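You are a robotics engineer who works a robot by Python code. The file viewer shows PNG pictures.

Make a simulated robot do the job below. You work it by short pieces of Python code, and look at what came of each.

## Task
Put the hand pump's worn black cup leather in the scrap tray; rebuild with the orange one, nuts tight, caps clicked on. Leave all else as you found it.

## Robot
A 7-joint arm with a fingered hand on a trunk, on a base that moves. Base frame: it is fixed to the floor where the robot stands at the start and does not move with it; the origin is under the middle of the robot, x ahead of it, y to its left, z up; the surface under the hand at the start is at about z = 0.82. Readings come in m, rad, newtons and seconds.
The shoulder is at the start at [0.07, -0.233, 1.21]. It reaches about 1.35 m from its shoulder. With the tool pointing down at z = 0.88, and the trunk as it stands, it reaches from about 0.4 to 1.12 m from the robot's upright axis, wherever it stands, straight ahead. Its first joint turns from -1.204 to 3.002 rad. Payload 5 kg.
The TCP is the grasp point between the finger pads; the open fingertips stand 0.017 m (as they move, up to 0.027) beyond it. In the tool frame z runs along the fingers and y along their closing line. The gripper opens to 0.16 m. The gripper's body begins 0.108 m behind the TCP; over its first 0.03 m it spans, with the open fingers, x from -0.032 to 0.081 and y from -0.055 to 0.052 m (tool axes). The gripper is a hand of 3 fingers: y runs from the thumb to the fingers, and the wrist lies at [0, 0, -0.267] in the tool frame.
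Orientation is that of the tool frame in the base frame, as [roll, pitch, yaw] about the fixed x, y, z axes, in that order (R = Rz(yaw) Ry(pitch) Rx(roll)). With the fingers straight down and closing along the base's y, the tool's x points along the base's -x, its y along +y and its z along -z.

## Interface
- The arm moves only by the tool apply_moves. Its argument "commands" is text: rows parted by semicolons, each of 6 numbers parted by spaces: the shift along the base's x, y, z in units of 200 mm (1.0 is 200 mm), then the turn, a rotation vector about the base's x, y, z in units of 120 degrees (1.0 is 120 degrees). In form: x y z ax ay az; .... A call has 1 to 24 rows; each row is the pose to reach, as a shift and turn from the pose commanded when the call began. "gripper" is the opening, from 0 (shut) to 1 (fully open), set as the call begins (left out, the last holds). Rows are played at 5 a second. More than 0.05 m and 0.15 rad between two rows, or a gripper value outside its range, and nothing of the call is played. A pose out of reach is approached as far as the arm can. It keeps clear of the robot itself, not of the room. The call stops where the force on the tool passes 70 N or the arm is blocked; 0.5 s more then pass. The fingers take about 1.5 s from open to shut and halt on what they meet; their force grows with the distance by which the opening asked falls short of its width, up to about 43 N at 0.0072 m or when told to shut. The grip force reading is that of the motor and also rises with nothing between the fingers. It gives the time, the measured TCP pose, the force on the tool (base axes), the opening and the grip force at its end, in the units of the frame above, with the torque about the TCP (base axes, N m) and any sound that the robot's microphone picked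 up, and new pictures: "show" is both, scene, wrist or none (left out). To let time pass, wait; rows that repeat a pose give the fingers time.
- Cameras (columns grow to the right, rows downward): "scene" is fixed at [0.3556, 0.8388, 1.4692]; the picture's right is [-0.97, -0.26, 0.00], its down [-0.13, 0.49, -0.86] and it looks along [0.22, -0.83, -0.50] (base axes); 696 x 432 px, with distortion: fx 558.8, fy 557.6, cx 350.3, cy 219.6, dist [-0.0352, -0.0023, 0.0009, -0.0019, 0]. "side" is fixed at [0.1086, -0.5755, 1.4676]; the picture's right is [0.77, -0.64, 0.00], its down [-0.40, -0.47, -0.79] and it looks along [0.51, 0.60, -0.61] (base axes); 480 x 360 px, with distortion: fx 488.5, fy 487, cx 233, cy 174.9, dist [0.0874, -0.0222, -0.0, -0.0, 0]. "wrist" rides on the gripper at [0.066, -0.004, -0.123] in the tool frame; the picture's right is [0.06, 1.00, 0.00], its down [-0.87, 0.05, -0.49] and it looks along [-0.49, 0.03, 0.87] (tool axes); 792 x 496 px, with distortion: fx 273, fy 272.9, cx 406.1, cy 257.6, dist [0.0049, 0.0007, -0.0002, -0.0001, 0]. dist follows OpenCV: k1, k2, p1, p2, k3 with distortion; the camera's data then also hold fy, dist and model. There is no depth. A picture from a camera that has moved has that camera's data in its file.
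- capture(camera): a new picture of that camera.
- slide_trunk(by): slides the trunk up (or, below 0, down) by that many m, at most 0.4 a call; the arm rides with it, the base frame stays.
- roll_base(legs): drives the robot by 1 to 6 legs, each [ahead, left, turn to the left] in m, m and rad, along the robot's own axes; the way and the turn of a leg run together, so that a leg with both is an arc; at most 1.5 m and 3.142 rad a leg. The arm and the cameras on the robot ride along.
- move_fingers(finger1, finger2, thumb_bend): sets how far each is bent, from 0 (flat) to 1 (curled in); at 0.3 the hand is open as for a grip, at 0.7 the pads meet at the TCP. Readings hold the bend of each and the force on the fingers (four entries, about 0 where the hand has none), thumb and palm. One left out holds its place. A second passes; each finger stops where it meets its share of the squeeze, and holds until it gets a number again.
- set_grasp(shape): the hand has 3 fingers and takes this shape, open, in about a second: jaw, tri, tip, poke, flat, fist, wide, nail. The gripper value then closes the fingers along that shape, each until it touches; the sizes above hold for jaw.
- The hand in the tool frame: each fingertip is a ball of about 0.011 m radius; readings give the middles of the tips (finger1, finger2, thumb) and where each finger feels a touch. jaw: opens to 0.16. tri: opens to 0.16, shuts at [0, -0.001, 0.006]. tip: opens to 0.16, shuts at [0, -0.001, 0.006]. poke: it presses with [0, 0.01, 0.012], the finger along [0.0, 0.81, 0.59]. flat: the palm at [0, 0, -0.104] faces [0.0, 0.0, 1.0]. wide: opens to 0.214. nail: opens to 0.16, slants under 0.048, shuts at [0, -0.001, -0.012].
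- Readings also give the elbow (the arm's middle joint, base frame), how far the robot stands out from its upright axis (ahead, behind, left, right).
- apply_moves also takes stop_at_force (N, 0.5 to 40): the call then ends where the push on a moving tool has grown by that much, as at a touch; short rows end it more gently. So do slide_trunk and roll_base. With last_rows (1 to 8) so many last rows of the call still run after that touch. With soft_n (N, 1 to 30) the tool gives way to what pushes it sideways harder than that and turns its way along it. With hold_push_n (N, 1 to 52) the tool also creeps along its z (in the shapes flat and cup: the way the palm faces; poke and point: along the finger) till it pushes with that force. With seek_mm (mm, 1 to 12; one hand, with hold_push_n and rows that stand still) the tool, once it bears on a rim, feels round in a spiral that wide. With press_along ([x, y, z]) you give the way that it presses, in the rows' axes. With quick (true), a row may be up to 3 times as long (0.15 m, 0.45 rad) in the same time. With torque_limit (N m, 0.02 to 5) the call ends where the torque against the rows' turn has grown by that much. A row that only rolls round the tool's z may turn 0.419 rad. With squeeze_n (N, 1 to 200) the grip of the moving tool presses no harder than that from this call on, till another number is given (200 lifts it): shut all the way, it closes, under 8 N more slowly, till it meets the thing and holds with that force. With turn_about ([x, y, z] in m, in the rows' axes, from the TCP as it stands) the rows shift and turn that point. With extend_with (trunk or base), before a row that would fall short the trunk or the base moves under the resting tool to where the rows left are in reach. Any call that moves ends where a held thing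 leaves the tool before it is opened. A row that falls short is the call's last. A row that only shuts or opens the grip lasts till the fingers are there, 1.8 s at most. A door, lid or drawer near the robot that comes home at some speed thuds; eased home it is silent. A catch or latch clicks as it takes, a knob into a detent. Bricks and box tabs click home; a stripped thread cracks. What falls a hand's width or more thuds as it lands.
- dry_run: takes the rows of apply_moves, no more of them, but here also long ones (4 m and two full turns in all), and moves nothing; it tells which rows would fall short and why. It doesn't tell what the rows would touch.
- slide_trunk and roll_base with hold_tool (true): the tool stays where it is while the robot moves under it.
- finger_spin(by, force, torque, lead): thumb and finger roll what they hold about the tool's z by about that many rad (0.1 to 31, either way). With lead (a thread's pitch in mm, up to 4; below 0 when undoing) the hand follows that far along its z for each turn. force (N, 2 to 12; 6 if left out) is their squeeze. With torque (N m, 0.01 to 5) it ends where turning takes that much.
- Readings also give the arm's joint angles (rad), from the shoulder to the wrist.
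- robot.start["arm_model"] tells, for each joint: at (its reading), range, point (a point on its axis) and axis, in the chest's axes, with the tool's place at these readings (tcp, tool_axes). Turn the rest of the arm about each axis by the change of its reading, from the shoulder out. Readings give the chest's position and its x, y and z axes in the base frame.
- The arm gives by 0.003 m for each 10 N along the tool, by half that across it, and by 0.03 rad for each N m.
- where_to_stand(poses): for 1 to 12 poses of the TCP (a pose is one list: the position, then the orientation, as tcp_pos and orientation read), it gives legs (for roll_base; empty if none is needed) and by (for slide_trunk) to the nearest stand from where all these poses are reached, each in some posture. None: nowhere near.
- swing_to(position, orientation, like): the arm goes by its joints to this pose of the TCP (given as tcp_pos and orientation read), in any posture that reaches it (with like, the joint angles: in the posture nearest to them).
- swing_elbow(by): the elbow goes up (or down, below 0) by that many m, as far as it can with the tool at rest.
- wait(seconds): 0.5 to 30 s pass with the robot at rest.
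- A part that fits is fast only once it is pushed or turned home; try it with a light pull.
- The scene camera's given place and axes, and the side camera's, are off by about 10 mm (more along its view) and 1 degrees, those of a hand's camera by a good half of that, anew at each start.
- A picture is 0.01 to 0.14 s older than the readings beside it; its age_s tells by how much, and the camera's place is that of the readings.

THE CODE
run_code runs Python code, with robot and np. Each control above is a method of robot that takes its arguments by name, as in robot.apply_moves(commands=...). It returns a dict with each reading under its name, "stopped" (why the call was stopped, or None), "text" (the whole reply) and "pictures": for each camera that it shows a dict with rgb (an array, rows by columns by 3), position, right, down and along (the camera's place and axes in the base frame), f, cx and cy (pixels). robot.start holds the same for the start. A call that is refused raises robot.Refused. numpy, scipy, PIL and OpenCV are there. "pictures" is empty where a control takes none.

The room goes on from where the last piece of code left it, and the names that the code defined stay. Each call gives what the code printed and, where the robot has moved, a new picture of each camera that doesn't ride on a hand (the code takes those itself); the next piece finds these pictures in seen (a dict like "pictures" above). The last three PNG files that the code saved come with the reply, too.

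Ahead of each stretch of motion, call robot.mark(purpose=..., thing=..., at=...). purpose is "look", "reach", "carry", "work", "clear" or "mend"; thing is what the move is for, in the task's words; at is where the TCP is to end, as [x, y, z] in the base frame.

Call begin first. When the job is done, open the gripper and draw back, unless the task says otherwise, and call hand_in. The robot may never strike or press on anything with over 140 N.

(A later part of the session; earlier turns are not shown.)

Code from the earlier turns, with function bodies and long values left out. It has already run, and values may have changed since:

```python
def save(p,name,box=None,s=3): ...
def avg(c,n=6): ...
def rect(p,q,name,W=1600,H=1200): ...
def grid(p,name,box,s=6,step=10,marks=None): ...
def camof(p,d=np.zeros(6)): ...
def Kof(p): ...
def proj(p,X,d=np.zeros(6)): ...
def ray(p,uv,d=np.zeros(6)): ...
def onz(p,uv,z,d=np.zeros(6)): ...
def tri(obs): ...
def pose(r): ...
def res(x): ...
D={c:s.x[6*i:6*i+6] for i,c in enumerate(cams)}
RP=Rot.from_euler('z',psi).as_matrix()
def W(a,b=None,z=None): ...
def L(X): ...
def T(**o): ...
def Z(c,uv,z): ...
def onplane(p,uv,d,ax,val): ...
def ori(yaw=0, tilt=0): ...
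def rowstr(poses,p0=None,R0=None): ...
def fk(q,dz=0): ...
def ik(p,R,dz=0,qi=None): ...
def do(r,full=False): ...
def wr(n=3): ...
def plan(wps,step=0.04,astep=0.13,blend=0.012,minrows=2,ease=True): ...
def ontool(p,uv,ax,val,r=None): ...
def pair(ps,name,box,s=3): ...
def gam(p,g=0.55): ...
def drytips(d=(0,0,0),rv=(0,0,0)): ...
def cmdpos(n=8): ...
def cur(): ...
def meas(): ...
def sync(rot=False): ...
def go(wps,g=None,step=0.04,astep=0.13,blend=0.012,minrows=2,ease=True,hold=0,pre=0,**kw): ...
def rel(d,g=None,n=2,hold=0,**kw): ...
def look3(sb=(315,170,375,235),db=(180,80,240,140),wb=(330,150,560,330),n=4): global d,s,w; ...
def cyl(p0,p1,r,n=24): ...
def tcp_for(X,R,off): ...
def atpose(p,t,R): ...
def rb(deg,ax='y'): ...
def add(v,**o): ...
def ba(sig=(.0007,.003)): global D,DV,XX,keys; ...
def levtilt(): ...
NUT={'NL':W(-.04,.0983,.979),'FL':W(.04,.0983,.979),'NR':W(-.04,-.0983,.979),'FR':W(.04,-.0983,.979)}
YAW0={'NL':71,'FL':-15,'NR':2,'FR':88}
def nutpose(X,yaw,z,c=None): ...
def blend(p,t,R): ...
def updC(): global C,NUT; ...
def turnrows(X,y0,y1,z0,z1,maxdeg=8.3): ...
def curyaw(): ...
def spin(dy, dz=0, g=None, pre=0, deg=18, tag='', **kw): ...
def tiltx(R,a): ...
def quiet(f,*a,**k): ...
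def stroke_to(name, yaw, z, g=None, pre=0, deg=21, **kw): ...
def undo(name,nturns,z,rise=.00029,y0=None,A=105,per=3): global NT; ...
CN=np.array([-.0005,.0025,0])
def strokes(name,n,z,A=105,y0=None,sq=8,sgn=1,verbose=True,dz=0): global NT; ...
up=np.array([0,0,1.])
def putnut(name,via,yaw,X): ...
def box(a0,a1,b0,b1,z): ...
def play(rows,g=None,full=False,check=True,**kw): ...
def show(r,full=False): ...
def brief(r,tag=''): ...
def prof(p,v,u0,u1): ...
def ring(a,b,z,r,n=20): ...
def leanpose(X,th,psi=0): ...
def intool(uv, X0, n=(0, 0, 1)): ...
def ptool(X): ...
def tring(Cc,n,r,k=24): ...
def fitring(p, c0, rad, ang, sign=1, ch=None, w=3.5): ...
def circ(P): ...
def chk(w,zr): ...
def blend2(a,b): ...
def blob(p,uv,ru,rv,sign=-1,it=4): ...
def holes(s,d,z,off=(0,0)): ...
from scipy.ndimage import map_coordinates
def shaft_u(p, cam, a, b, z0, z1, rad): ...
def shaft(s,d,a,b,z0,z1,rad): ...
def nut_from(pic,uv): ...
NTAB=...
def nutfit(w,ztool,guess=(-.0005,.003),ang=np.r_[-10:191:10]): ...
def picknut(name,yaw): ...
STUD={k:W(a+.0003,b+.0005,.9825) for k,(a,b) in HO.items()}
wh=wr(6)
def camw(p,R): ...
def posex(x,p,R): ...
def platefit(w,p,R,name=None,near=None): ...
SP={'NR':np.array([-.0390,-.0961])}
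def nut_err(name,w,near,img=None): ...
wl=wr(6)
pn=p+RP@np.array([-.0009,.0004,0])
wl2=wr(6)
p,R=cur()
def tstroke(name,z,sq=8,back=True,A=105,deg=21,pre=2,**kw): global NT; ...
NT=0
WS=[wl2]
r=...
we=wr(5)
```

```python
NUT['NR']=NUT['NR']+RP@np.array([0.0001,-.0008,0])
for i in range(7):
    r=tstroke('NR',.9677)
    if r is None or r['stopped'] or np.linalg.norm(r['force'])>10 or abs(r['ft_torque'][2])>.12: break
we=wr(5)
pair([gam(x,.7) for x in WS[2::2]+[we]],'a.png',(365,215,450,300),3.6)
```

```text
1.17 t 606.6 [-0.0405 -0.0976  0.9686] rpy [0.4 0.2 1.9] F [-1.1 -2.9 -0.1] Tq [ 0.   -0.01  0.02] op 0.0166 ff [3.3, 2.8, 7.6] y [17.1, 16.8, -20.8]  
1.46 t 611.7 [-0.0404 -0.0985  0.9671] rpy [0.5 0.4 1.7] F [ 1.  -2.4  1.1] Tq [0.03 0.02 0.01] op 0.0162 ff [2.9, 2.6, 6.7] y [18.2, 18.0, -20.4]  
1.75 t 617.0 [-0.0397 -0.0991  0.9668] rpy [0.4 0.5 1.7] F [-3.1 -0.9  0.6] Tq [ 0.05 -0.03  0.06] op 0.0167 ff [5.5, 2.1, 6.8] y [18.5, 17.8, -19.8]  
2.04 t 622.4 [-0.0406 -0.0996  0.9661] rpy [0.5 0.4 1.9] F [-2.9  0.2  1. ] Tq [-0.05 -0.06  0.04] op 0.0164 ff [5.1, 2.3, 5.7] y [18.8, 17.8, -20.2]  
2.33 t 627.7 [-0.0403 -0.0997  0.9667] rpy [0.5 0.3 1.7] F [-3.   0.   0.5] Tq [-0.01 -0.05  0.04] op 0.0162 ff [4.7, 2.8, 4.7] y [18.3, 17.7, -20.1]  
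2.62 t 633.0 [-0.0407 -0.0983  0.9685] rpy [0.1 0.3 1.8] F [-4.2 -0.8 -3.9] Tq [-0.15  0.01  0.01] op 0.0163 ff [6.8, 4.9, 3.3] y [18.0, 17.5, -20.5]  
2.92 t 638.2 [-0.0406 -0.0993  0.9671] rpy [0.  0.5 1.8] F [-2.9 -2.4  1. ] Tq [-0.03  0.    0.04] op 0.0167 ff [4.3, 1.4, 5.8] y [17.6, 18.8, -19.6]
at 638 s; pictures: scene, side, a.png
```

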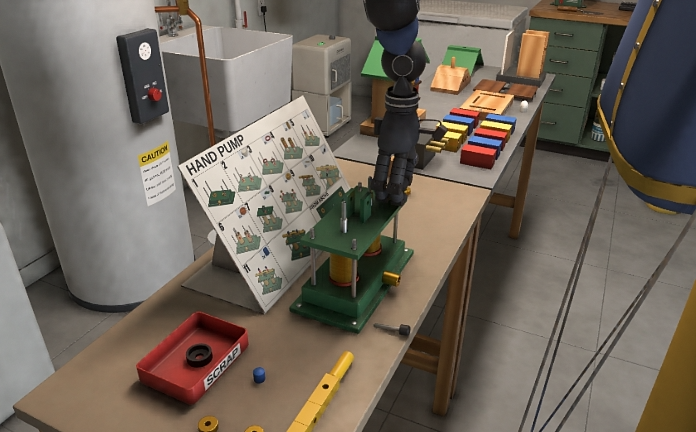

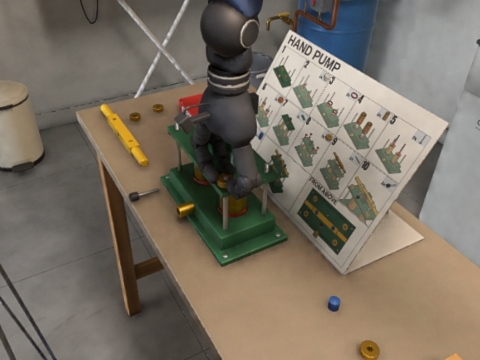

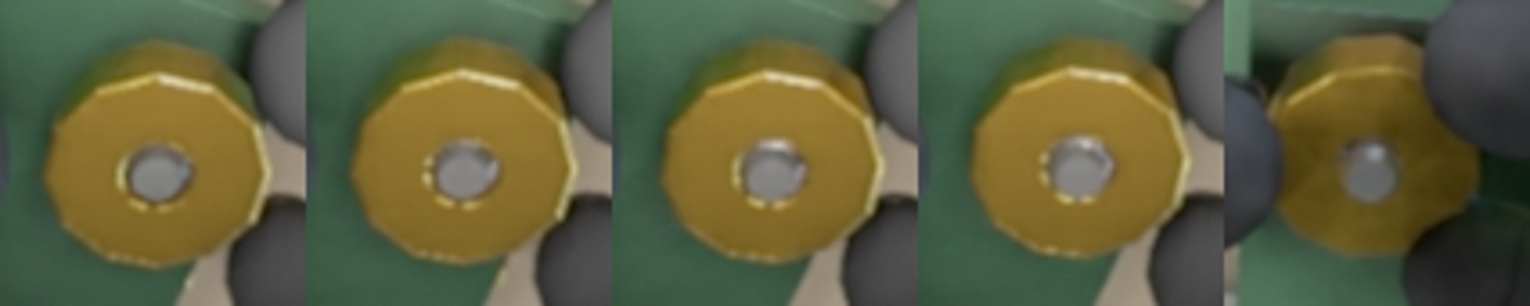

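```python
NUT['NR']=NUT['NR']+RP@np.array([-.0004,0,0])
r=tstroke('NR',.9684,sq=14,deg=12,torque_limit=.25)
we=wr(5)
pair([gam(x,.7) for x in [WS[-1],we]],'a.png',(365,215,450,300),8)
```

```text
3.21 t 643.8 [-0.0404 -0.1002  0.968 ] rpy [0.3 0.3 1.9] F [-3.  -3.9  0.3] Tq [ 0.02 -0.13  0.05] op 0.0163 ff [9.7, 5.3, 12.0] y [16.9, 18.9, -19.7]
at 644 s; pictures: scene, side, a.png
```

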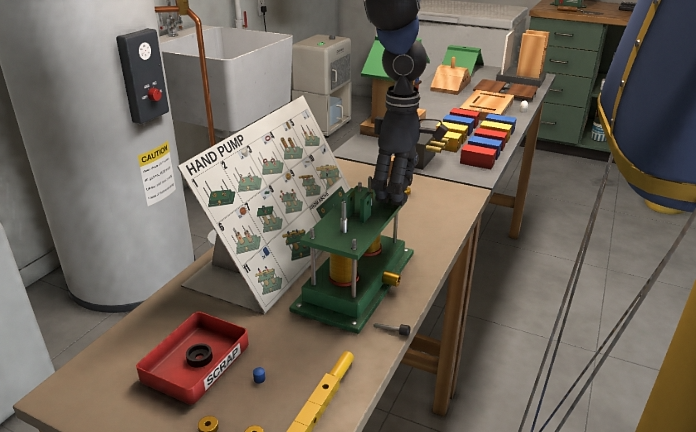

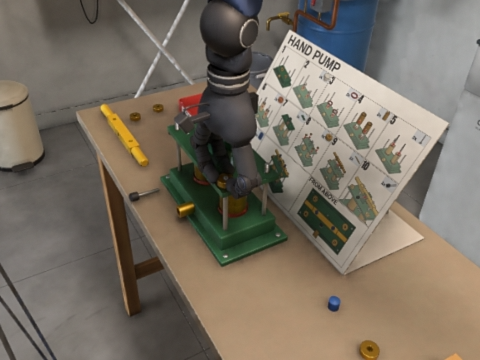

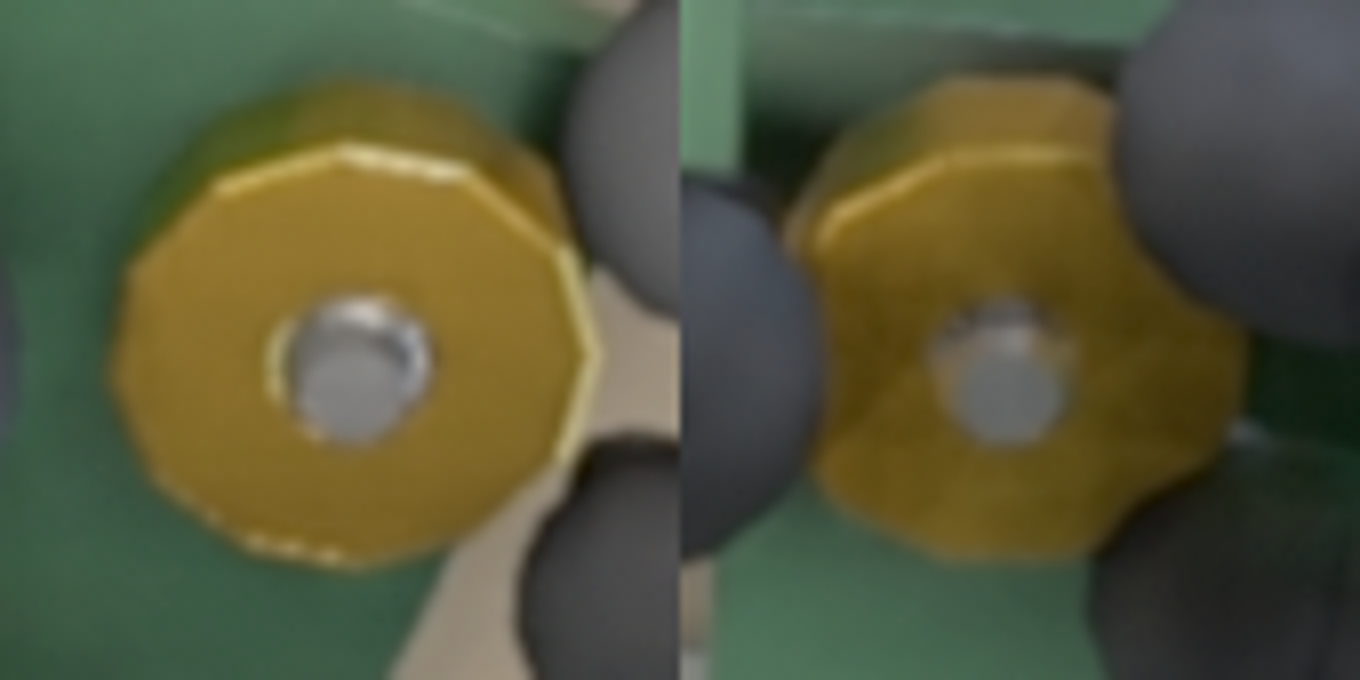

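```python
NUT['NR']=NUT['NR']+RP@np.array([-.0003,-.0003,0])
for i in range(2):
    r=tstroke('NR',.9682,sq=14,deg=12,torque_limit=.25)
    if r is None or r['stopped'] or np.linalg.norm(r['force'])>12 or abs(r['ft_torque'][2])>.13: break
we=wr(5)
pair([gam(x,.7) for x in [WS[-2],WS[-1],we]],'a.png',(365,215,450,300),6)
print(r['text'])
```

```text
3.50 t 650.0 [-0.0405 -0.099   0.9683] rpy [0.1 0.4 1.7] F [-2.8 -4.7  0.2] Tq [-0.06 -0.02  0.02] op 0.0155 ff [9.6, 7.0, 11.5] y [16.9, 18.0, -18.9]  
3.79 t 656.2 [-0.0394 -0.0989  0.9694] rpy [0.4 0.6 1.8] F [ 2.9 -0.3  3.3] Tq [0.01 0.07 0.06] op 0.0171 ff [9.1, 6.7, 13.2] y [18.2, 18.8, -19.7]  
t: 656.2
tcp_pos: [0.5003, -0.1008, 0.9694]
orientation: [3.134, -0.011, 2.985]
force: [2.8, -0.8, 3.3]
ft_torque: [0.02, 0.07, 0.06]
opening: 0.0171
finger_force: 14.1
shape: nail
bend: [0.71, 0.71, 0.57]
finger forces: [9.1, 6.7, 0.0, 0.0, 13.2, 0.1]
fingertips: [[0.0145, 0.0182, -0.0112], [-0.0149, 0.0188, -0.0124], [0.0002, -0.0197, -0.0135]]
touch: [[0.0089, 0.0129, -0.0042], [-0.009, 0.0117, -0.0047], [-0.0015, -0.0117, -0.0095]]
joint angles: [1.6, 0.55, -1.965, 2.302, -1.26, -0.225, 1.868]
elbow: [0.5658, -0.4974, 1.4639]
joints allow a turn about the tool's z of: [1.047, -4.887]
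trunk travel left (down, up): [-0.85, 0.09]
robot x, y, heading: [-0.0027, 0.0017, -0.003]
stands out: [0.657, 0.28, 0.28, 0.593]
chest position: [0.0066, -0.0051, 1.4628]
chest axes: [[1.0, -0.0001, -0.0043], [0.0001, 1.0, 0.0036], [0.0043, -0.0036, 1.0]]
at 656 s; pictures: scene, side, a.png
```

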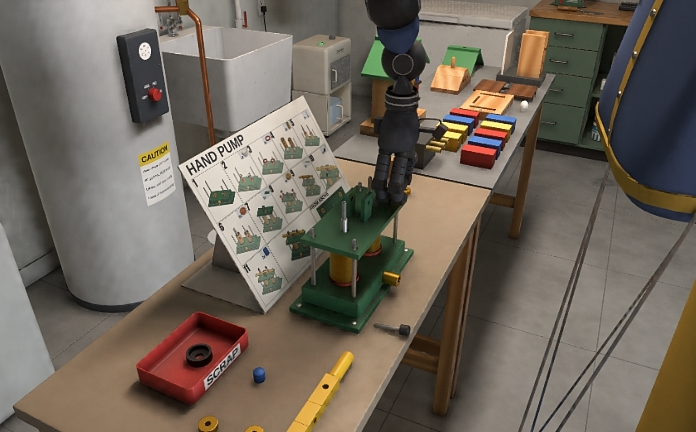

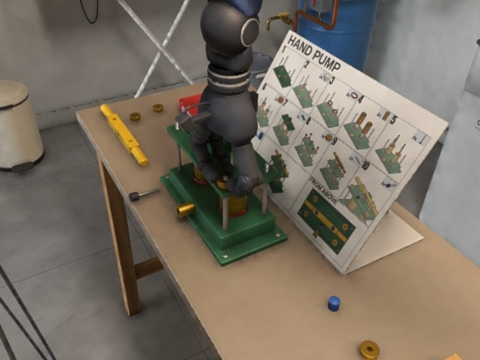

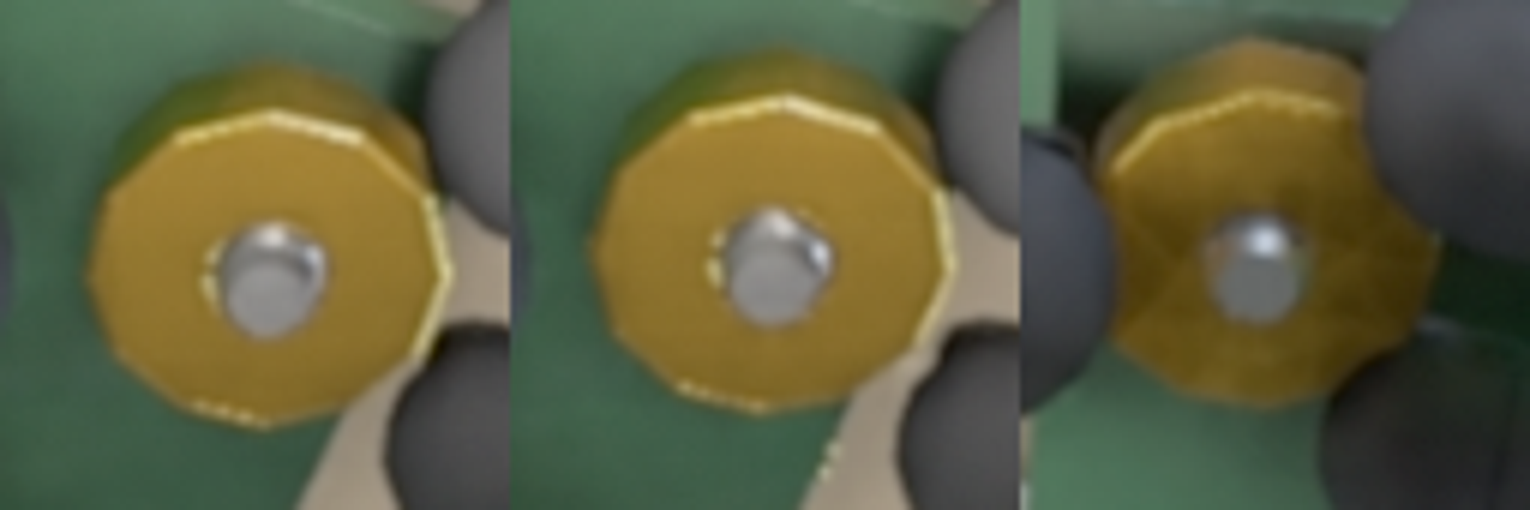

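```python
import inspect
print(NUT, NTAB, STUD, SP, YAW0, NT, CN)
print(L(cur()[0]), meas())
```

```text
{'NL': array([0.5365, 0.0932, 0.979 ]), 'FL': array([0.6158, 0.0785, 0.979 ]), 'NR': array([ 0.4996, -0.0978,  0.9689]), 'FR': array([ 0.5804, -0.114 ,  0.979 ])} {'NR': array([ 0.4306, -0.1992,  0.8318]), 'FR': array([ 0.5303, -0.3972,  0.8318]), 'FL': array([0.6739, 0.3896, 0.8318])} {'NL': array([0.5369, 0.0935, 0.9825]), 'FL': array([0.6155, 0.0785, 0.9825]), 'NR': array([ 0.5002, -0.0997,  0.9825]), 'FR': array([ 0.5788, -0.1146,  0.9825])} {'NR': array([-0.0392, -0.096 ])} {'NL': 71, 'FL': -15, 'NR': 2, 'FR': 88} 3.791666666666666 [-0.0005  0.0026  0.    ]
[-0.0411 -0.0987  0.9682] (array([ 0.5003, -0.1008,  0.9694]), array([[-0.9877,  0.156 , -0.0097],
       [ 0.1559,  0.9877,  0.0092],
       [ 0.011 ,  0.0076, -0.9999]]))
at 656 s; pictures: none, as the robot has not moved
```

```python
w=wr(5)
from PIL import Image
def mont(ws,name,box=(340,200,480,330),s=3,cols=4,g=.7):
    ims=[np.array(Image.fromarray(np.clip(gam(w,g)['rgb'],0,255).astype(np.uint8)).crop(box).resize(((box[2]-box[0])*s,(box[3]-box[1])*s),Image.BICUBIC)) for w in ws]
    while len(ims)%cols: ims.append(np.zeros_like(ims[0]))
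    Image.fromarray(np.vstack([np.hstack(ims[i:i+cols]) for i in range(0,len(ims),cols)])).save(name if name.endswith('.png') else name+'.png')
print(len(WS))
mont(WS[-7:]+[w],'m1.png')
s=avg('side',5);d=avg('scene',5)
u=proj(s,np.array([W(-.04,-.098,.975)]),D['side'])[0];print(u)
grid(gam(s,.7),'s1.png',(int(u[0])-60,int(u[1])-50,int(u[0])+60,int(u[1])+40),8,step=20)
```

```text
13
[225.4394 180.8279]
at 656 s; pictures: m1.png, s1.png
```

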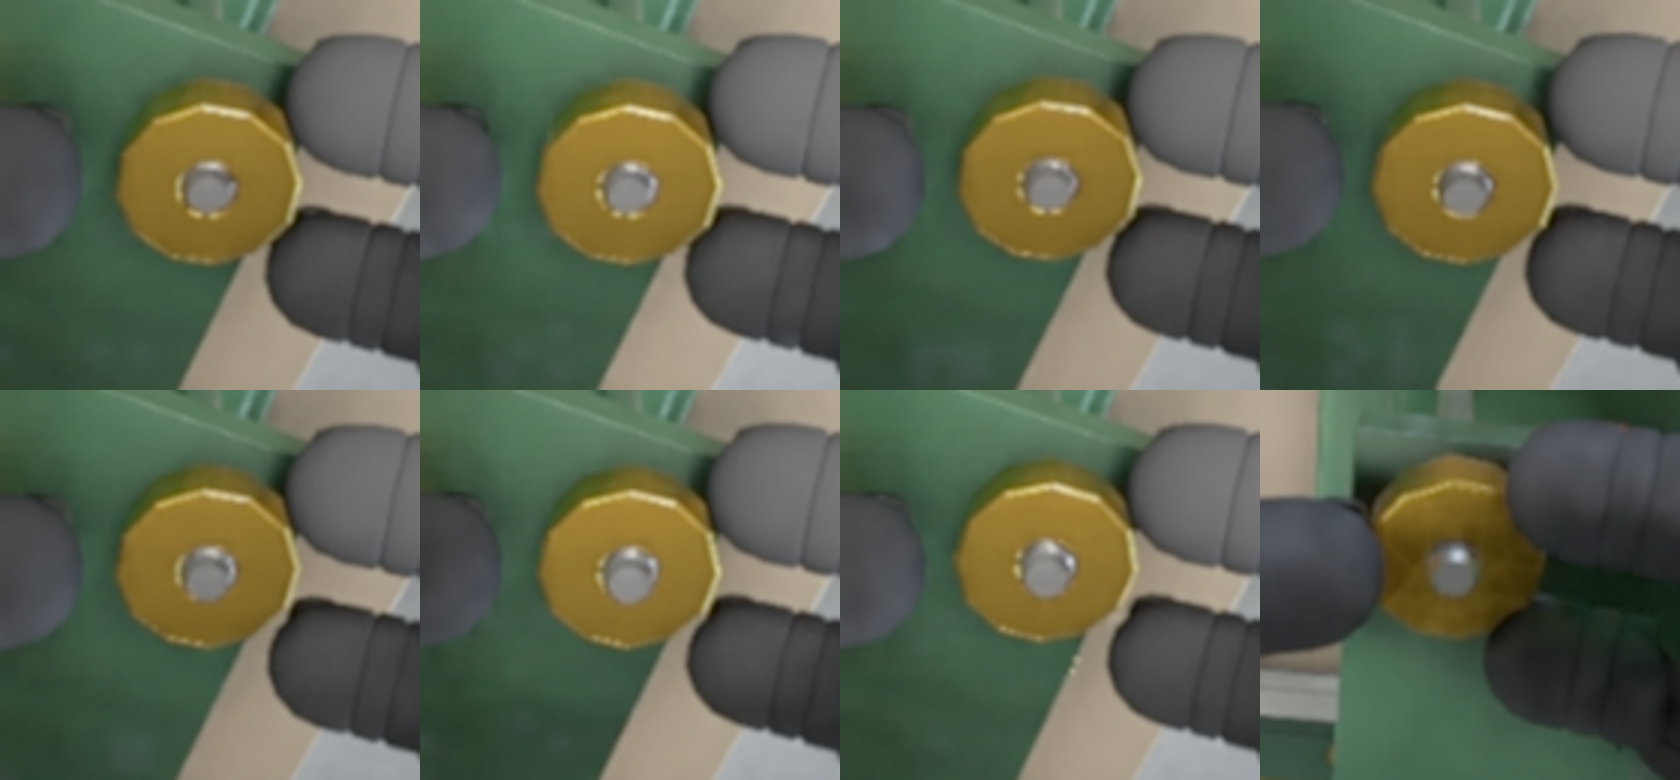

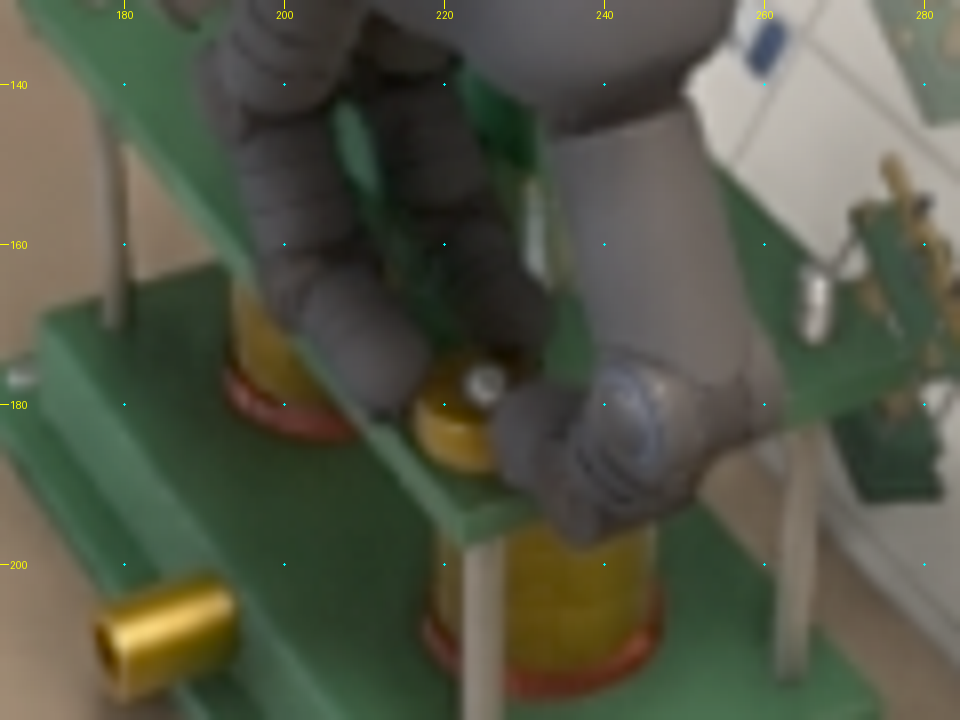

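```python
robot.mark(purpose='work',thing='near-right nut',at=[float(x) for x in cur()[0]])
r=tstroke('NR',.9686,sq=20,deg=12,pre=3,torque_limit=.3)
print(r['text'][:1800])
w=wr(4)
mont(WS[-3:]+[w],'m1.png')
```

```text
4.08 t 662.8 [-0.0407 -0.0998  0.968 ] rpy [0.4 0.6 1.9] F [-2.2 -5.1  2.5] Tq [-0.01  0.03  0.09] op 0.017 ff [9.8, 8.6, 18.6] y [17.8, 19.1, -19.9]  
t: 662.8
tcp_pos: [0.4988, -0.1015, 0.968]
orientation: [3.135, -0.01, 2.987]
force: [-3.1, -4.6, 2.5]
ft_torque: [0.0, 0.03, 0.09]
opening: 0.017
finger_force: 19.6
shape: nail
bend: [0.71, 0.71, 0.56]
finger forces: [9.8, 8.6, 0.0, 0.0, 18.6, 0.0]
fingertips: [[0.0151, 0.0178, -0.0125], [-0.0153, 0.0191, -0.0121], [0.0002, -0.0199, -0.0142]]
touch: [[0.0101, 0.0121, -0.0039], [-0.009, 0.0122, -0.0036], [0.0014, -0.0114, -0.0061]]
joint angles: [1.651, 0.532, -2.025, 2.306, -1.208, -0.215, 1.869]
elbow: [0.5716, -0.489, 1.4848]
joints allow a turn about the tool's z of: [1.047, -4.887]
trunk travel left (down, up): [-0.853, 0.087]
robot x, y, heading: [-0.0027, 0.0016, -0.003]
stands out: [0.659, 0.28, 0.28, 0.586]
chest position: [0.0061, -0.0042, 1.4602]
chest axes: [[1.0, -0.0002, -0.0036], [0.0002, 1.0, 0.0032], [0.0036, -0.0032, 1.0]]
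at 663 s; pictures: scene, side, m1.png
```

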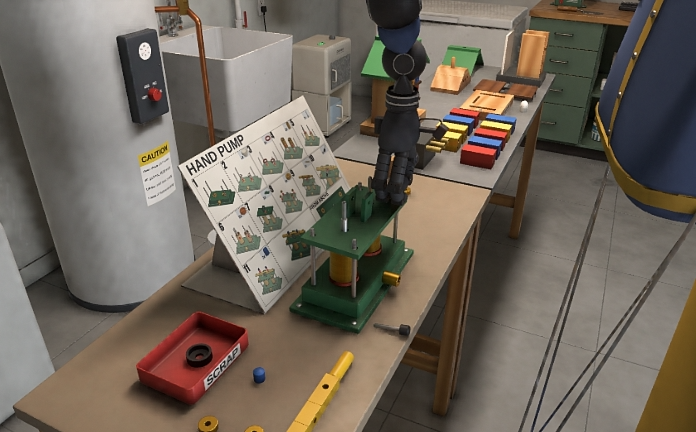

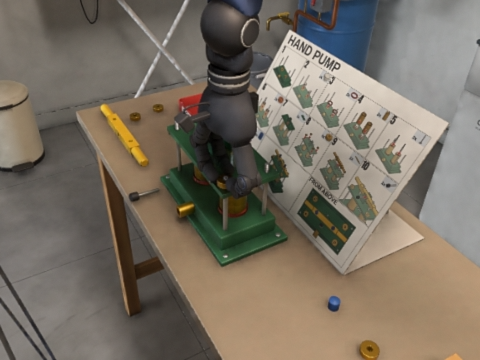

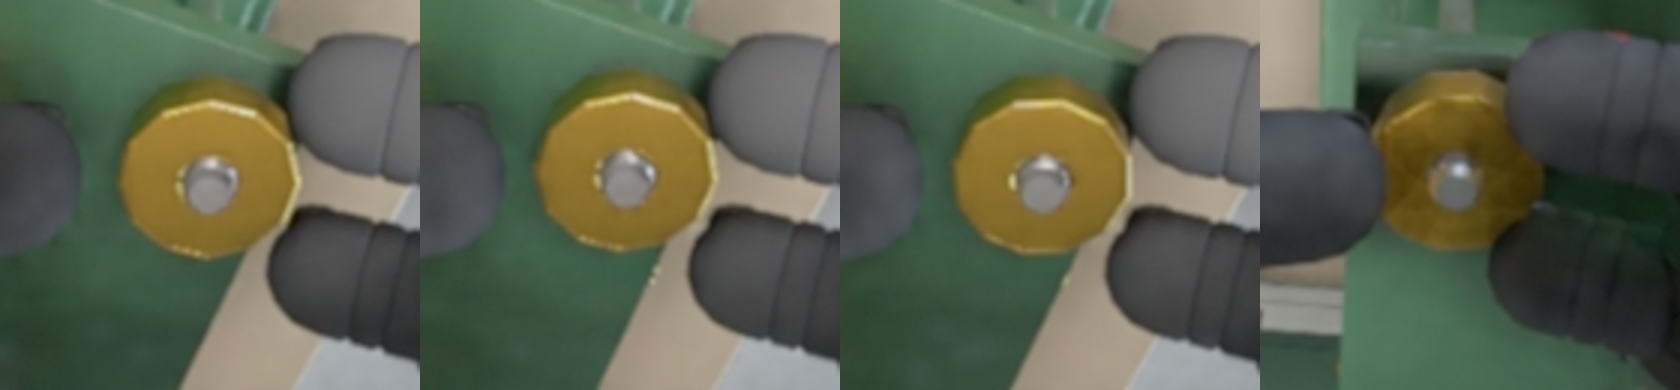

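```python
def studtop(w,guess):
    im=w['rgb'].astype(float);u,v=guess;x0,y0=int(u)-14,int(v)-14;sub=im[y0:y0+29,x0:x0+29]
    m=np.clip((sub[:,:,2]/ (sub[:,:,0]+1)-.35)/(.95-.35),0,1)
    yy,xx=np.mgrid[:29,:29];m*= (np.hypot(xx-14,yy-14)<13)
    # lower edge of the stud
    c=np.array([(m*xx).sum(),(m*yy).sum()])/m.sum()
    prof=map_coordinates(m,[np.arange(c[1],28,.05),np.full(len(np.arange(c[1],28,.05)),c[0])],order=1)
    j=np.argmax(prof<.5)
    return c+[x0,y0],y0+c[1]+j*.05,m.sum()
def phase(e,c,z):
    X=intool(e,z)[:,:2]-c[:2];th=np.arctan2(X[:,1],X[:,0]);rr=np.hypot(*X.T)
    A=np.c_[np.ones(len(th)),np.cos(th),np.sin(th),np.cos(12*th),np.sin(12*th)];k=np.linalg.lstsq(A,rr,rcond=None)[0]
    return np.degrees(np.arctan2(k[4],k[3]))/12,np.hypot(k[3],k[4])*1e3
for i,w in enumerate(WS):
    try:
        c,rad,sd,e=nutfit(w,-.011,guess=(0,.004),ang=np.r_[45:200:3])
        cs,low,ar=studtop(w,(410,261));cu=ptool(c[None])[0]
        print(i,(c*1e3).round(2),round(rad*1e3,2),'stud',cs.round(2),'low-ctr %.2f'%(low-cu[1]),'area %.0f'%ar,'phase %.1f amp %.2f'%phase(e,c,-.011))
    except Exception as ex: print(i,ex)
```

```text
0 [ -5.05   1.31 -11.  ] 12.18 stud [407.31 262.85] low-ctr 1.16 area 157 phase 5.6 amp 0.02
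1 [ -2.34   2.52 -11.  ] 13.49 stud [409.11 261.61] low-ctr 4.81 area 165 phase -9.3 amp 0.12
2 [ -3.04   2.33 -11.  ] 13.86 stud [408.64 262.86] low-ctr 5.56 area 184 phase -7.2 amp 0.13
3 [ -3.12   1.37 -11.  ] 13.64 stud [406.79 262.93] low-ctr 5.65 area 184 phase -10.8 amp 0.17
4 [ -2.51   2.28 -11.  ] 13.75 stud [408.78 262.09] low-ctr 5.85 area 191 phase -7.7 amp 0.11
5 [ -2.35   2.77 -11.  ] 13.66 stud [409.29 262.07] low-ctr 6.11 area 192 phase -9.7 amp 0.14
6 [ -2.36   2.71 -11.  ] 13.7 stud [409.32 262.19] low-ctr 6.72 area 203 phase -10.3 amp 0.15
7 [ -2.39   2.78 -11.  ] 13.64 stud [409.77 262.35] low-ctr 7.02 area 217 phase -8.1 amp 0.11
8 [ -1.82   2.71 -11.  ] 13.39 stud [409.74 261.14] low-ctr 6.95 area 214 phase -11.3 amp 0.13
9 [ -2.31   2.07 -11.  ] 13.66 stud [408.16 262.45] low-ctr 7.76 area 221 phase -4.4 amp 0.11
10 [ -1.45   2.37 -11.  ] 13.35 stud [409.25 260.68] low-ctr 7.83 area 234 phase -8.1 amp 0.10
11 [ -1.52   2.7  -11.  ] 13.29 stud [409.73 261.22] low-ctr 8.50 area 247 phase -3.1 amp 0.10
12 [ -0.23   2.19 -11.  ] 13.28 stud [408.81 259.09] low-ctr 8.85 area 248 phase 0.8 amp 0.15
13 [ -1.15   1.55 -11.  ] 13.12 stud [407.46 260.85] low-ctr 9.14 area 241 phase 8.2 amp 0.18
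at 663 s; pictures: none, as the robot has not moved
```

```python
def nutstate(w,tag=''):
    c,rad,sd,e=nutfit(w,-.011,guess=(-.001,.003),ang=np.r_[45:200:3]);cu=ptool(c[None])[0]
    cs,low,ar=studtop(w,cu+[0,3])
    ph=phase(e,c,-.011)
    print(tag,(c*1e3).round(2),round(rad*1e3,2),'low-ctr %.2f'%(low-cu[1]),'area %.0f'%ar,'phase %.1f amp %.2f'%ph);return c,low-cu[1],ph[0]
NUT['NR']=NUT['NR']+RP@np.array([-.0003,-.0007,0])
r=stroke_to('NR',107,.9686,g=.029,pre=1);brief(r)
WS.append(wr(5));nutstate(WS[-1]);nutstate(WS[-2])
mont(WS[-4:],'m1.png')
```

```text
t 665.7 [-0.0376 -0.0956  0.9698] rpy [  0.1   0.2 107.2] F [ 0.5 -0.6  0.5] Tq [ 0.01  0.02 -0.01] op 0.0268 ff [0.1, 0.0, 0.0] y [24.4, 25.2, -25.6]  
 [ -0.3    2.19 -11.  ] 13.05 low-ctr 9.07 area 255 phase -6.5 amp 0.09
 [ -1.15   1.55 -11.  ] 13.13 low-ctr 9.15 area 240 phase 8.3 amp 0.18
at 666 s; pictures: scene, side, m1.png
```

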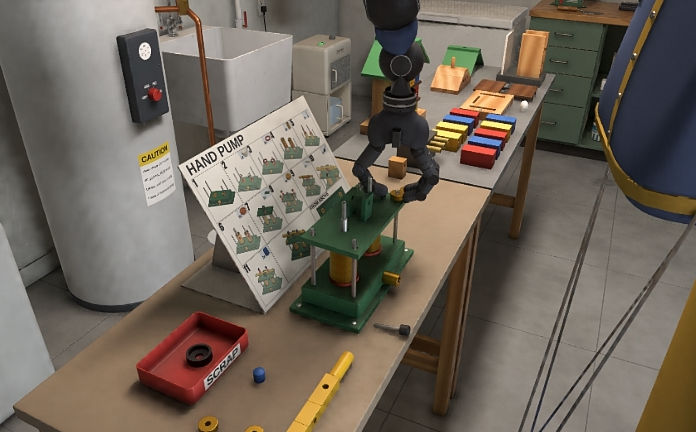

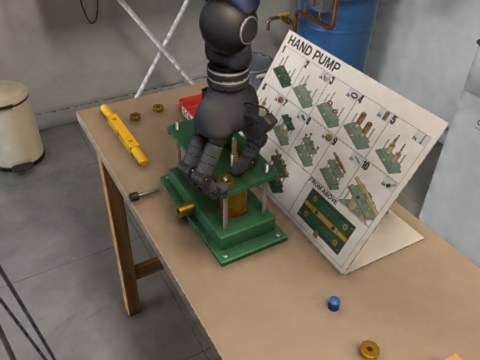

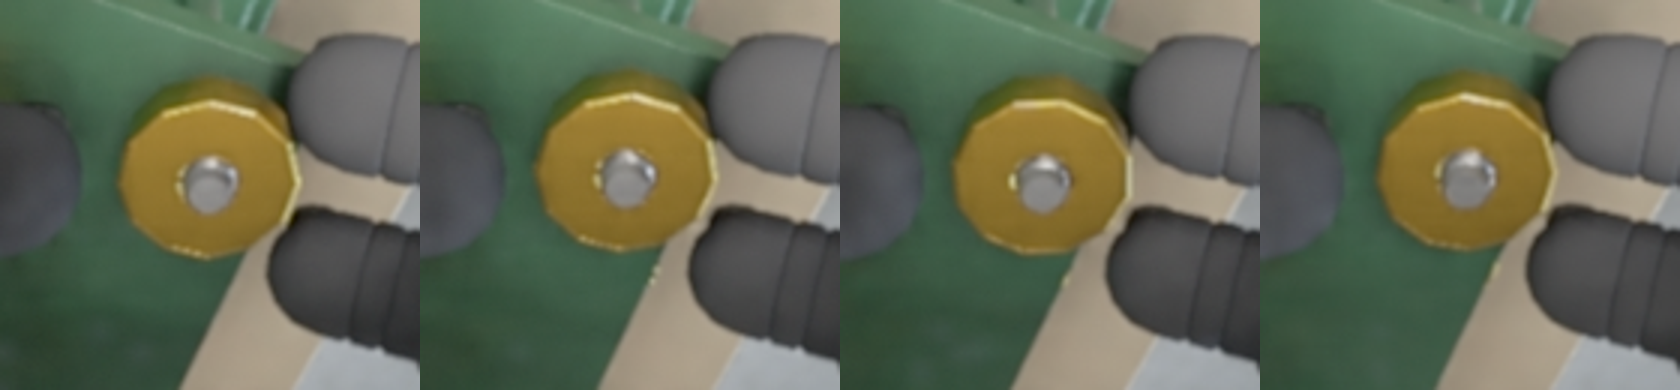

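```python
r=stroke_to('NR',72,.9686,g=.012,pre=3,squeeze_n=20,deg=12,torque_limit=.3);brief(r)
if not r['stopped']:
    r=stroke_to('NR',37,.9686,deg=12,torque_limit=.25);brief(r)
if not r['stopped']:
    r=stroke_to('NR',2,.9686,deg=12,torque_limit=.25);brief(r)
w=wr(4);print(r['touch'])
mont(WS[-3:]+[w],'m1.png')
```

```text
t 667.9 [-0.0379 -0.0973  0.9685] rpy [ 0.5  0.5 72.3] F [-3.3 -0.6  0.6] Tq [-0.    0.02  0.05] op 0.0153 ff [11.0, 8.3, 13.1] y [17.9, 18.7, -18.7]  
 t 668.8 [-0.0387 -0.0988  0.969 ] rpy [ 0.5  0.3 37. ] F [-3.7 -1.6  1.9] Tq [ 0.04 -0.02  0.08] op 0.0155 ff [13.0, 10.1, 14.7] y [18.0, 18.7, -18.7]  
 t 669.8 [-0.0411 -0.0989  0.969 ] rpy [0.3 0.5 1.9] F [-1.  -0.6  0. ] Tq [-0.04 -0.01  0.04] op 0.0154 ff [10.8, 9.5, 15.0] y [18.0, 18.4, -18.7]  
[[0.0093, 0.0111, -0.003], [-0.0084, 0.0112, -0.0018], [-0.0006, -0.0115, -0.0082]]
at 670 s; pictures: scene, side, m1.png
```

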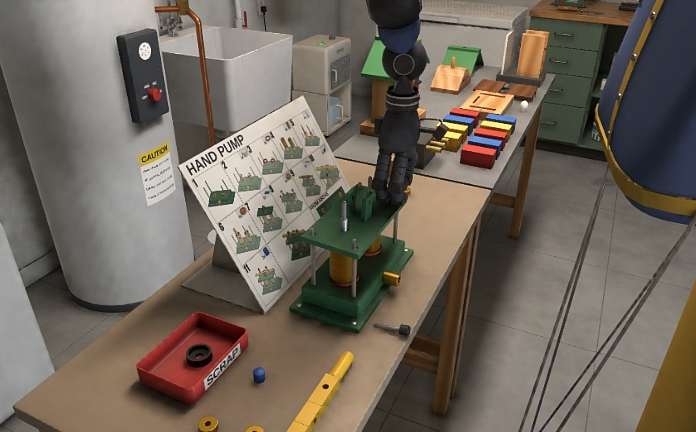

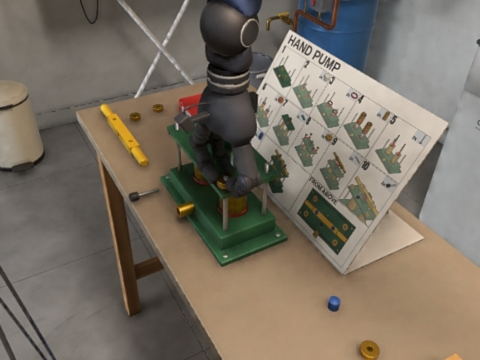

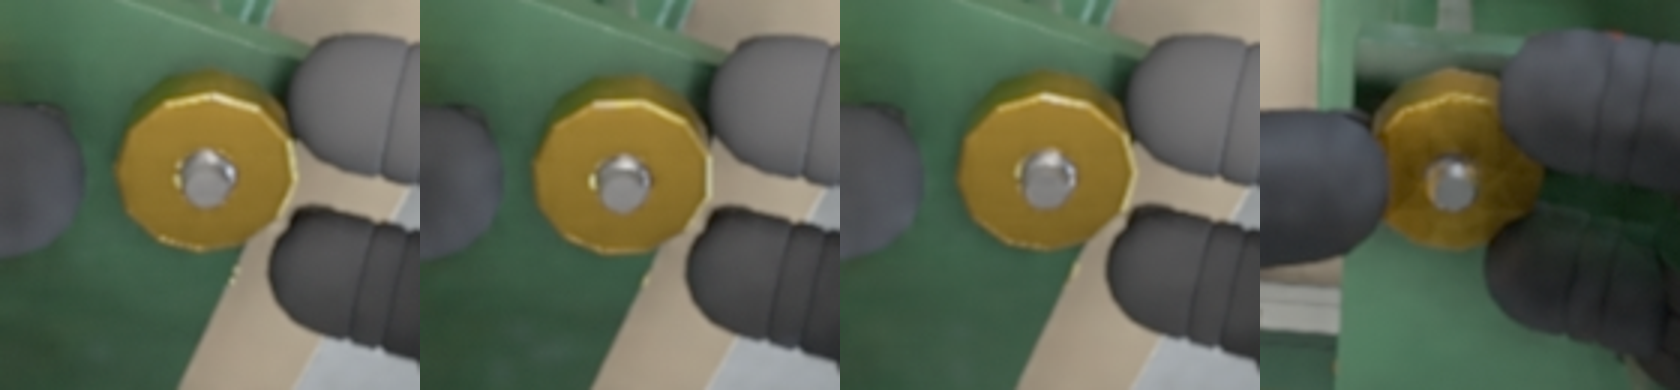

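```python
NT+=105/360
def isp(v): return isinstance(v,dict) and 'rgb' in v
for k,v in list(globals().items()):
    if isp(v): print(k,v['rgb'].shape,L(v['position']) )
    elif isinstance(v,(list,tuple)) and len(v) and isp(v[0]): print(k,'list',len(v),v[0]['rgb'].shape,L(v[0]['position']))
    elif isinstance(v,dict) and len(v) and k not in('__builtins__',) and any(isp(x) or (isinstance(x,(list,tuple)) and len(x) and isp(x[0])) or (isinstance(x,dict) and any(isp(y) for y in x.values())) for x in v.values()): print(k,'dict',list(v.keys())[:12])
import os;print(sorted(os.listdir('.'))[:200])
```

```text
seen dict ['scene', 'side']
P dict ['scene', 'side', 'wrist']
P0 dict ['scene', 'side', 'wrist']
s (360, 480, 3) [-0.3357 -0.6383  1.4676]
d (432, 696, 3) [-0.3568  0.7972  1.4692]
q (496, 792, 3) [-0.0156 -0.1613  1.1387]
w (496, 792, 3) [-0.1059 -0.1042  1.0934]
w1 (496, 792, 3) [-0.0694 -0.2718  0.9434]
s1 (432, 696, 3) [-0.3568  0.7972  1.4692]
d1 (360, 480, 3) [-0.3357 -0.6383  1.4676]
V dict ['scene', 'side', 'wrist', 'w1', 'w6', 'w7', 'w10', 'w11', 'wcapL', 'wcapR', 'w12', 'w17']
w2 (496, 792, 3) [-0.0674 -0.272   0.9581]
w3 (496, 792, 3) [ 0.0045 -0.0639  1.1207]
w4 (496, 792, 3) [ 0.0067 -0.0091  1.1815]
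w5 (496, 792, 3) [ 0.0068 -0.0177  1.107 ]
wcapL (496, 792, 3) [-0.0355  0.2936  1.0032]
w6 (496, 792, 3) [ 0.007  -0.0178  1.1072]
wcapR (496, 792, 3) [-0.0175 -0.3056  1.0042]
w7 (496, 792, 3) [ 0.0088 -0.018   1.1164]
w7c (496, 792, 3) [-0.099  -0.0351  1.1603]
VIEWS dict ['w6', 'w7', 'w10', 'w8', 'w11', 'wcapL', 'wcapR', 'w12', 'w13', 'w17', 'w18', 'w32']
w8 (496, 792, 3) [ 0.0072 -0.0178  1.1575]
w9 (496, 792, 3) [0.0226 0.2139 0.9854]
w10 (496, 792, 3) [-0.1539 -0.0356  1.1322]
REF dict ['pin', 'lever', 'lever_up', 'lever_table', 'NL', 'FL', 'FR', 'NR', 'plate_home', 'plate_12', 'plate_30', 'plate_76']
s_a (432, 696, 3) [-0.3568  0.7972  1.4692]
w11 (496, 792, 3) [-0.1638  0.0222  1.1597]
w10c (496, 792, 3) [-0.154  -0.0351  1.1323]
w11c (496, 792, 3) [-0.1651  0.0217  1.1595]
im (496, 792, 3) [0.0069 0.1528 1.054 ]
w12 (496, 792, 3) [ 0.0055 -0.0245  1.1661]
wc (496, 792, 3) [0.0256 0.2119 1.1271]
w13 (496, 792, 3) [ 0.0019 -0.0215  1.1341]
w14 (496, 792, 3) [ 0.002  -0.0217  1.1337]
w15 (496, 792, 3) [ 0.0034 -0.0228  1.1502]
sa (432, 696, 3) [-0.3568  0.7972  1.4692]
da (360, 480, 3) [-0.3357 -0.6383  1.4676]
sb (432, 696, 3) [-0.3568  0.7972  1.4692]
db (360, 480, 3) [-0.3357 -0.6383  1.4676]
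w16 (496, 792, 3) [ 0.0031 -0.0217  1.1503]
wl (496, 792, 3) [-0.0116 -0.1573  1.1088]
wlev (496, 792, 3) [-0.081   0.3174  1.0041]
w17 (496, 792, 3) [-0.0553  0.0307  1.136 ]
w18 (496, 792, 3) [-0.054   0.0332  1.1115]
w19 (496, 792, 3) [-0.0547  0.033   1.1116]
w20 (496, 792, 3) [-0.021   0.0345  1.1134]
w21 (496, 792, 3) [-0.0205  0.0343  1.1123]
w22 (496, 792, 3) [-0.0214  0.0344  1.1075]
w23 (496, 792, 3) [-0.0206  0.0375  1.1081]
w24 (496, 792, 3) [-0.0036  0.045   1.1079]
w25 (496, 792, 3) [-0.005   0.0423  1.1099]
w26 (496, 792, 3) [-0.0053  0.0426  1.1099]
w27 (496, 792, 3) [0.0248 0.0846 1.1092]
S0 (432, 696, 3) [-0.3568  0.7972  1.4692]
w28 (496, 792, 3) [0.0276 0.1018 1.1094]
w29 (496, 792, 3) [0.0276 0.1009 1.1164]
HS list 12 (432, 696, 3) [-0.3568  0.7972  1.4692]
w30 (496, 792, 3) [0.0272 0.1066 1.1081]
w31 (496, 792, 3) [0.0277 0.1063 1.1105]
sA (432, 696, 3) [-0.3568  0.7972  1.4692]
wA (496, 792, 3) [0.0262 0.0845 1.0912]
sB (432, 696, 3) [-0.3568  0.7972  1.4692]
wB (496, 792, 3) [0.026  0.0839 1.0911]
wC (496, 792, 3) [0.0268 0.0832 1.0972]
wD (496, 792, 3) [0.0255 0.0825 1.1139]
wE (496, 792, 3) [0.0351 0.3947 0.9506]
wF (496, 792, 3) [0.0378 0.3929 0.9427]
wNL (496, 792, 3) [0.0377 0.3944 1.0118]
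pw (496, 792, 3) [-0.0269  0.106   1.132 ]
ps (432, 696, 3) [-0.3568  0.7972  1.4692]
pd (360, 480, 3) [-0.3357 -0.6383  1.4676]
w0 (496, 792, 3) [-0.0694 -0.2717  0.9435]
s0 (360, 480, 3) [-0.3357 -0.6383  1.4676]
wg (496, 792, 3) [ 0.0157 -0.2622  0.9604]
s4 (432, 696, 3) [-0.3568  0.7972  1.4692]
d4 (360, 480, 3) [-0.3357 -0.6383  1.4676]
s7 (432, 696, 3) [-0.3568  0.7972  1.4692]
s8 (432, 696, 3) [-0.3568  0.7972  1.4692]
s9 (432, 696, 3) [-0.3568  0.7972  1.4692]
d9 (360, 480, 3) [-0.3357 -0.6383  1.4676]
pw0 (496, 792, 3) [-0.0475  0.0329  1.3355]
PT (496, 792, 3) [-0.4846 -0.084  -0.1239]
v list 5 (496, 792, 3) [0.0048 0.1459 1.0411]
pic (496, 792, 3) [0.0048 0.1459 1.0411]
wa (496, 792, 3) [ 0.0058 -0.0657  1.1198]
wb (496, 792, 3) [-0.055  -0.4299  0.9837]
wd (496, 792, 3) [0.136  0.284  1.0384]
we (496, 792, 3) [-0.1044 -0.1052  1.0938]
wf (496, 792, 3) [ 0.0164 -0.2641  0.9429]
sc (432, 696, 3) [-0.3568  0.7972  1.4692]
wh (496, 792, 3) [-0.0143 -0.1604  1.141 ]
wi (496, 792, 3) [0.0069 0.1528 1.054 ]
wj (496, 792, 3) [0.0064 0.1466 1.0422]
wk (496, 792, 3) [0.0064 0.1466 1.0422]
wk0 (496, 792, 3) [0.0064 0.1466 1.0422]
wm (496, 792, 3) [ 0.0072 -0.0171  1.1884]
wm2 (496, 792, 3) [ 0.0153 -0.02    1.1813]
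wm3 (496, 792, 3) [ 0.0146 -0.0206  1.1519]
wm4 (496, 792, 3) [ 0.0155 -0.0191  1.1302]
wm5 (496, 792, 3) [ 0.0142 -0.0207  1.1075]
wn (496, 792, 3) [ 0.0059 -0.0104  1.1804]
ref list 5 (496, 792, 3) [ 0.0028 -0.0658  1.197 ]
so (432, 696, 3) [-0.3568  0.7972  1.4692]
do_ (360, 480, 3) [-0.3357 -0.6383  1.4676]
wl2 (496, 792, 3) [-0.0138 -0.1569  1.0939]
WS list 15 (496, 792, 3) [-0.0138 -0.1569  1.0939]
['.link', '.mark', '.new', '.shown', 'a.png', 'b.png', 'c.png', 'd.png', 'm1.png', 'now.json', 'pics', 'printed.txt', 's.png', 's1.png', 'w.png']
at 670 s; pictures: none, as the robot has not moved
```

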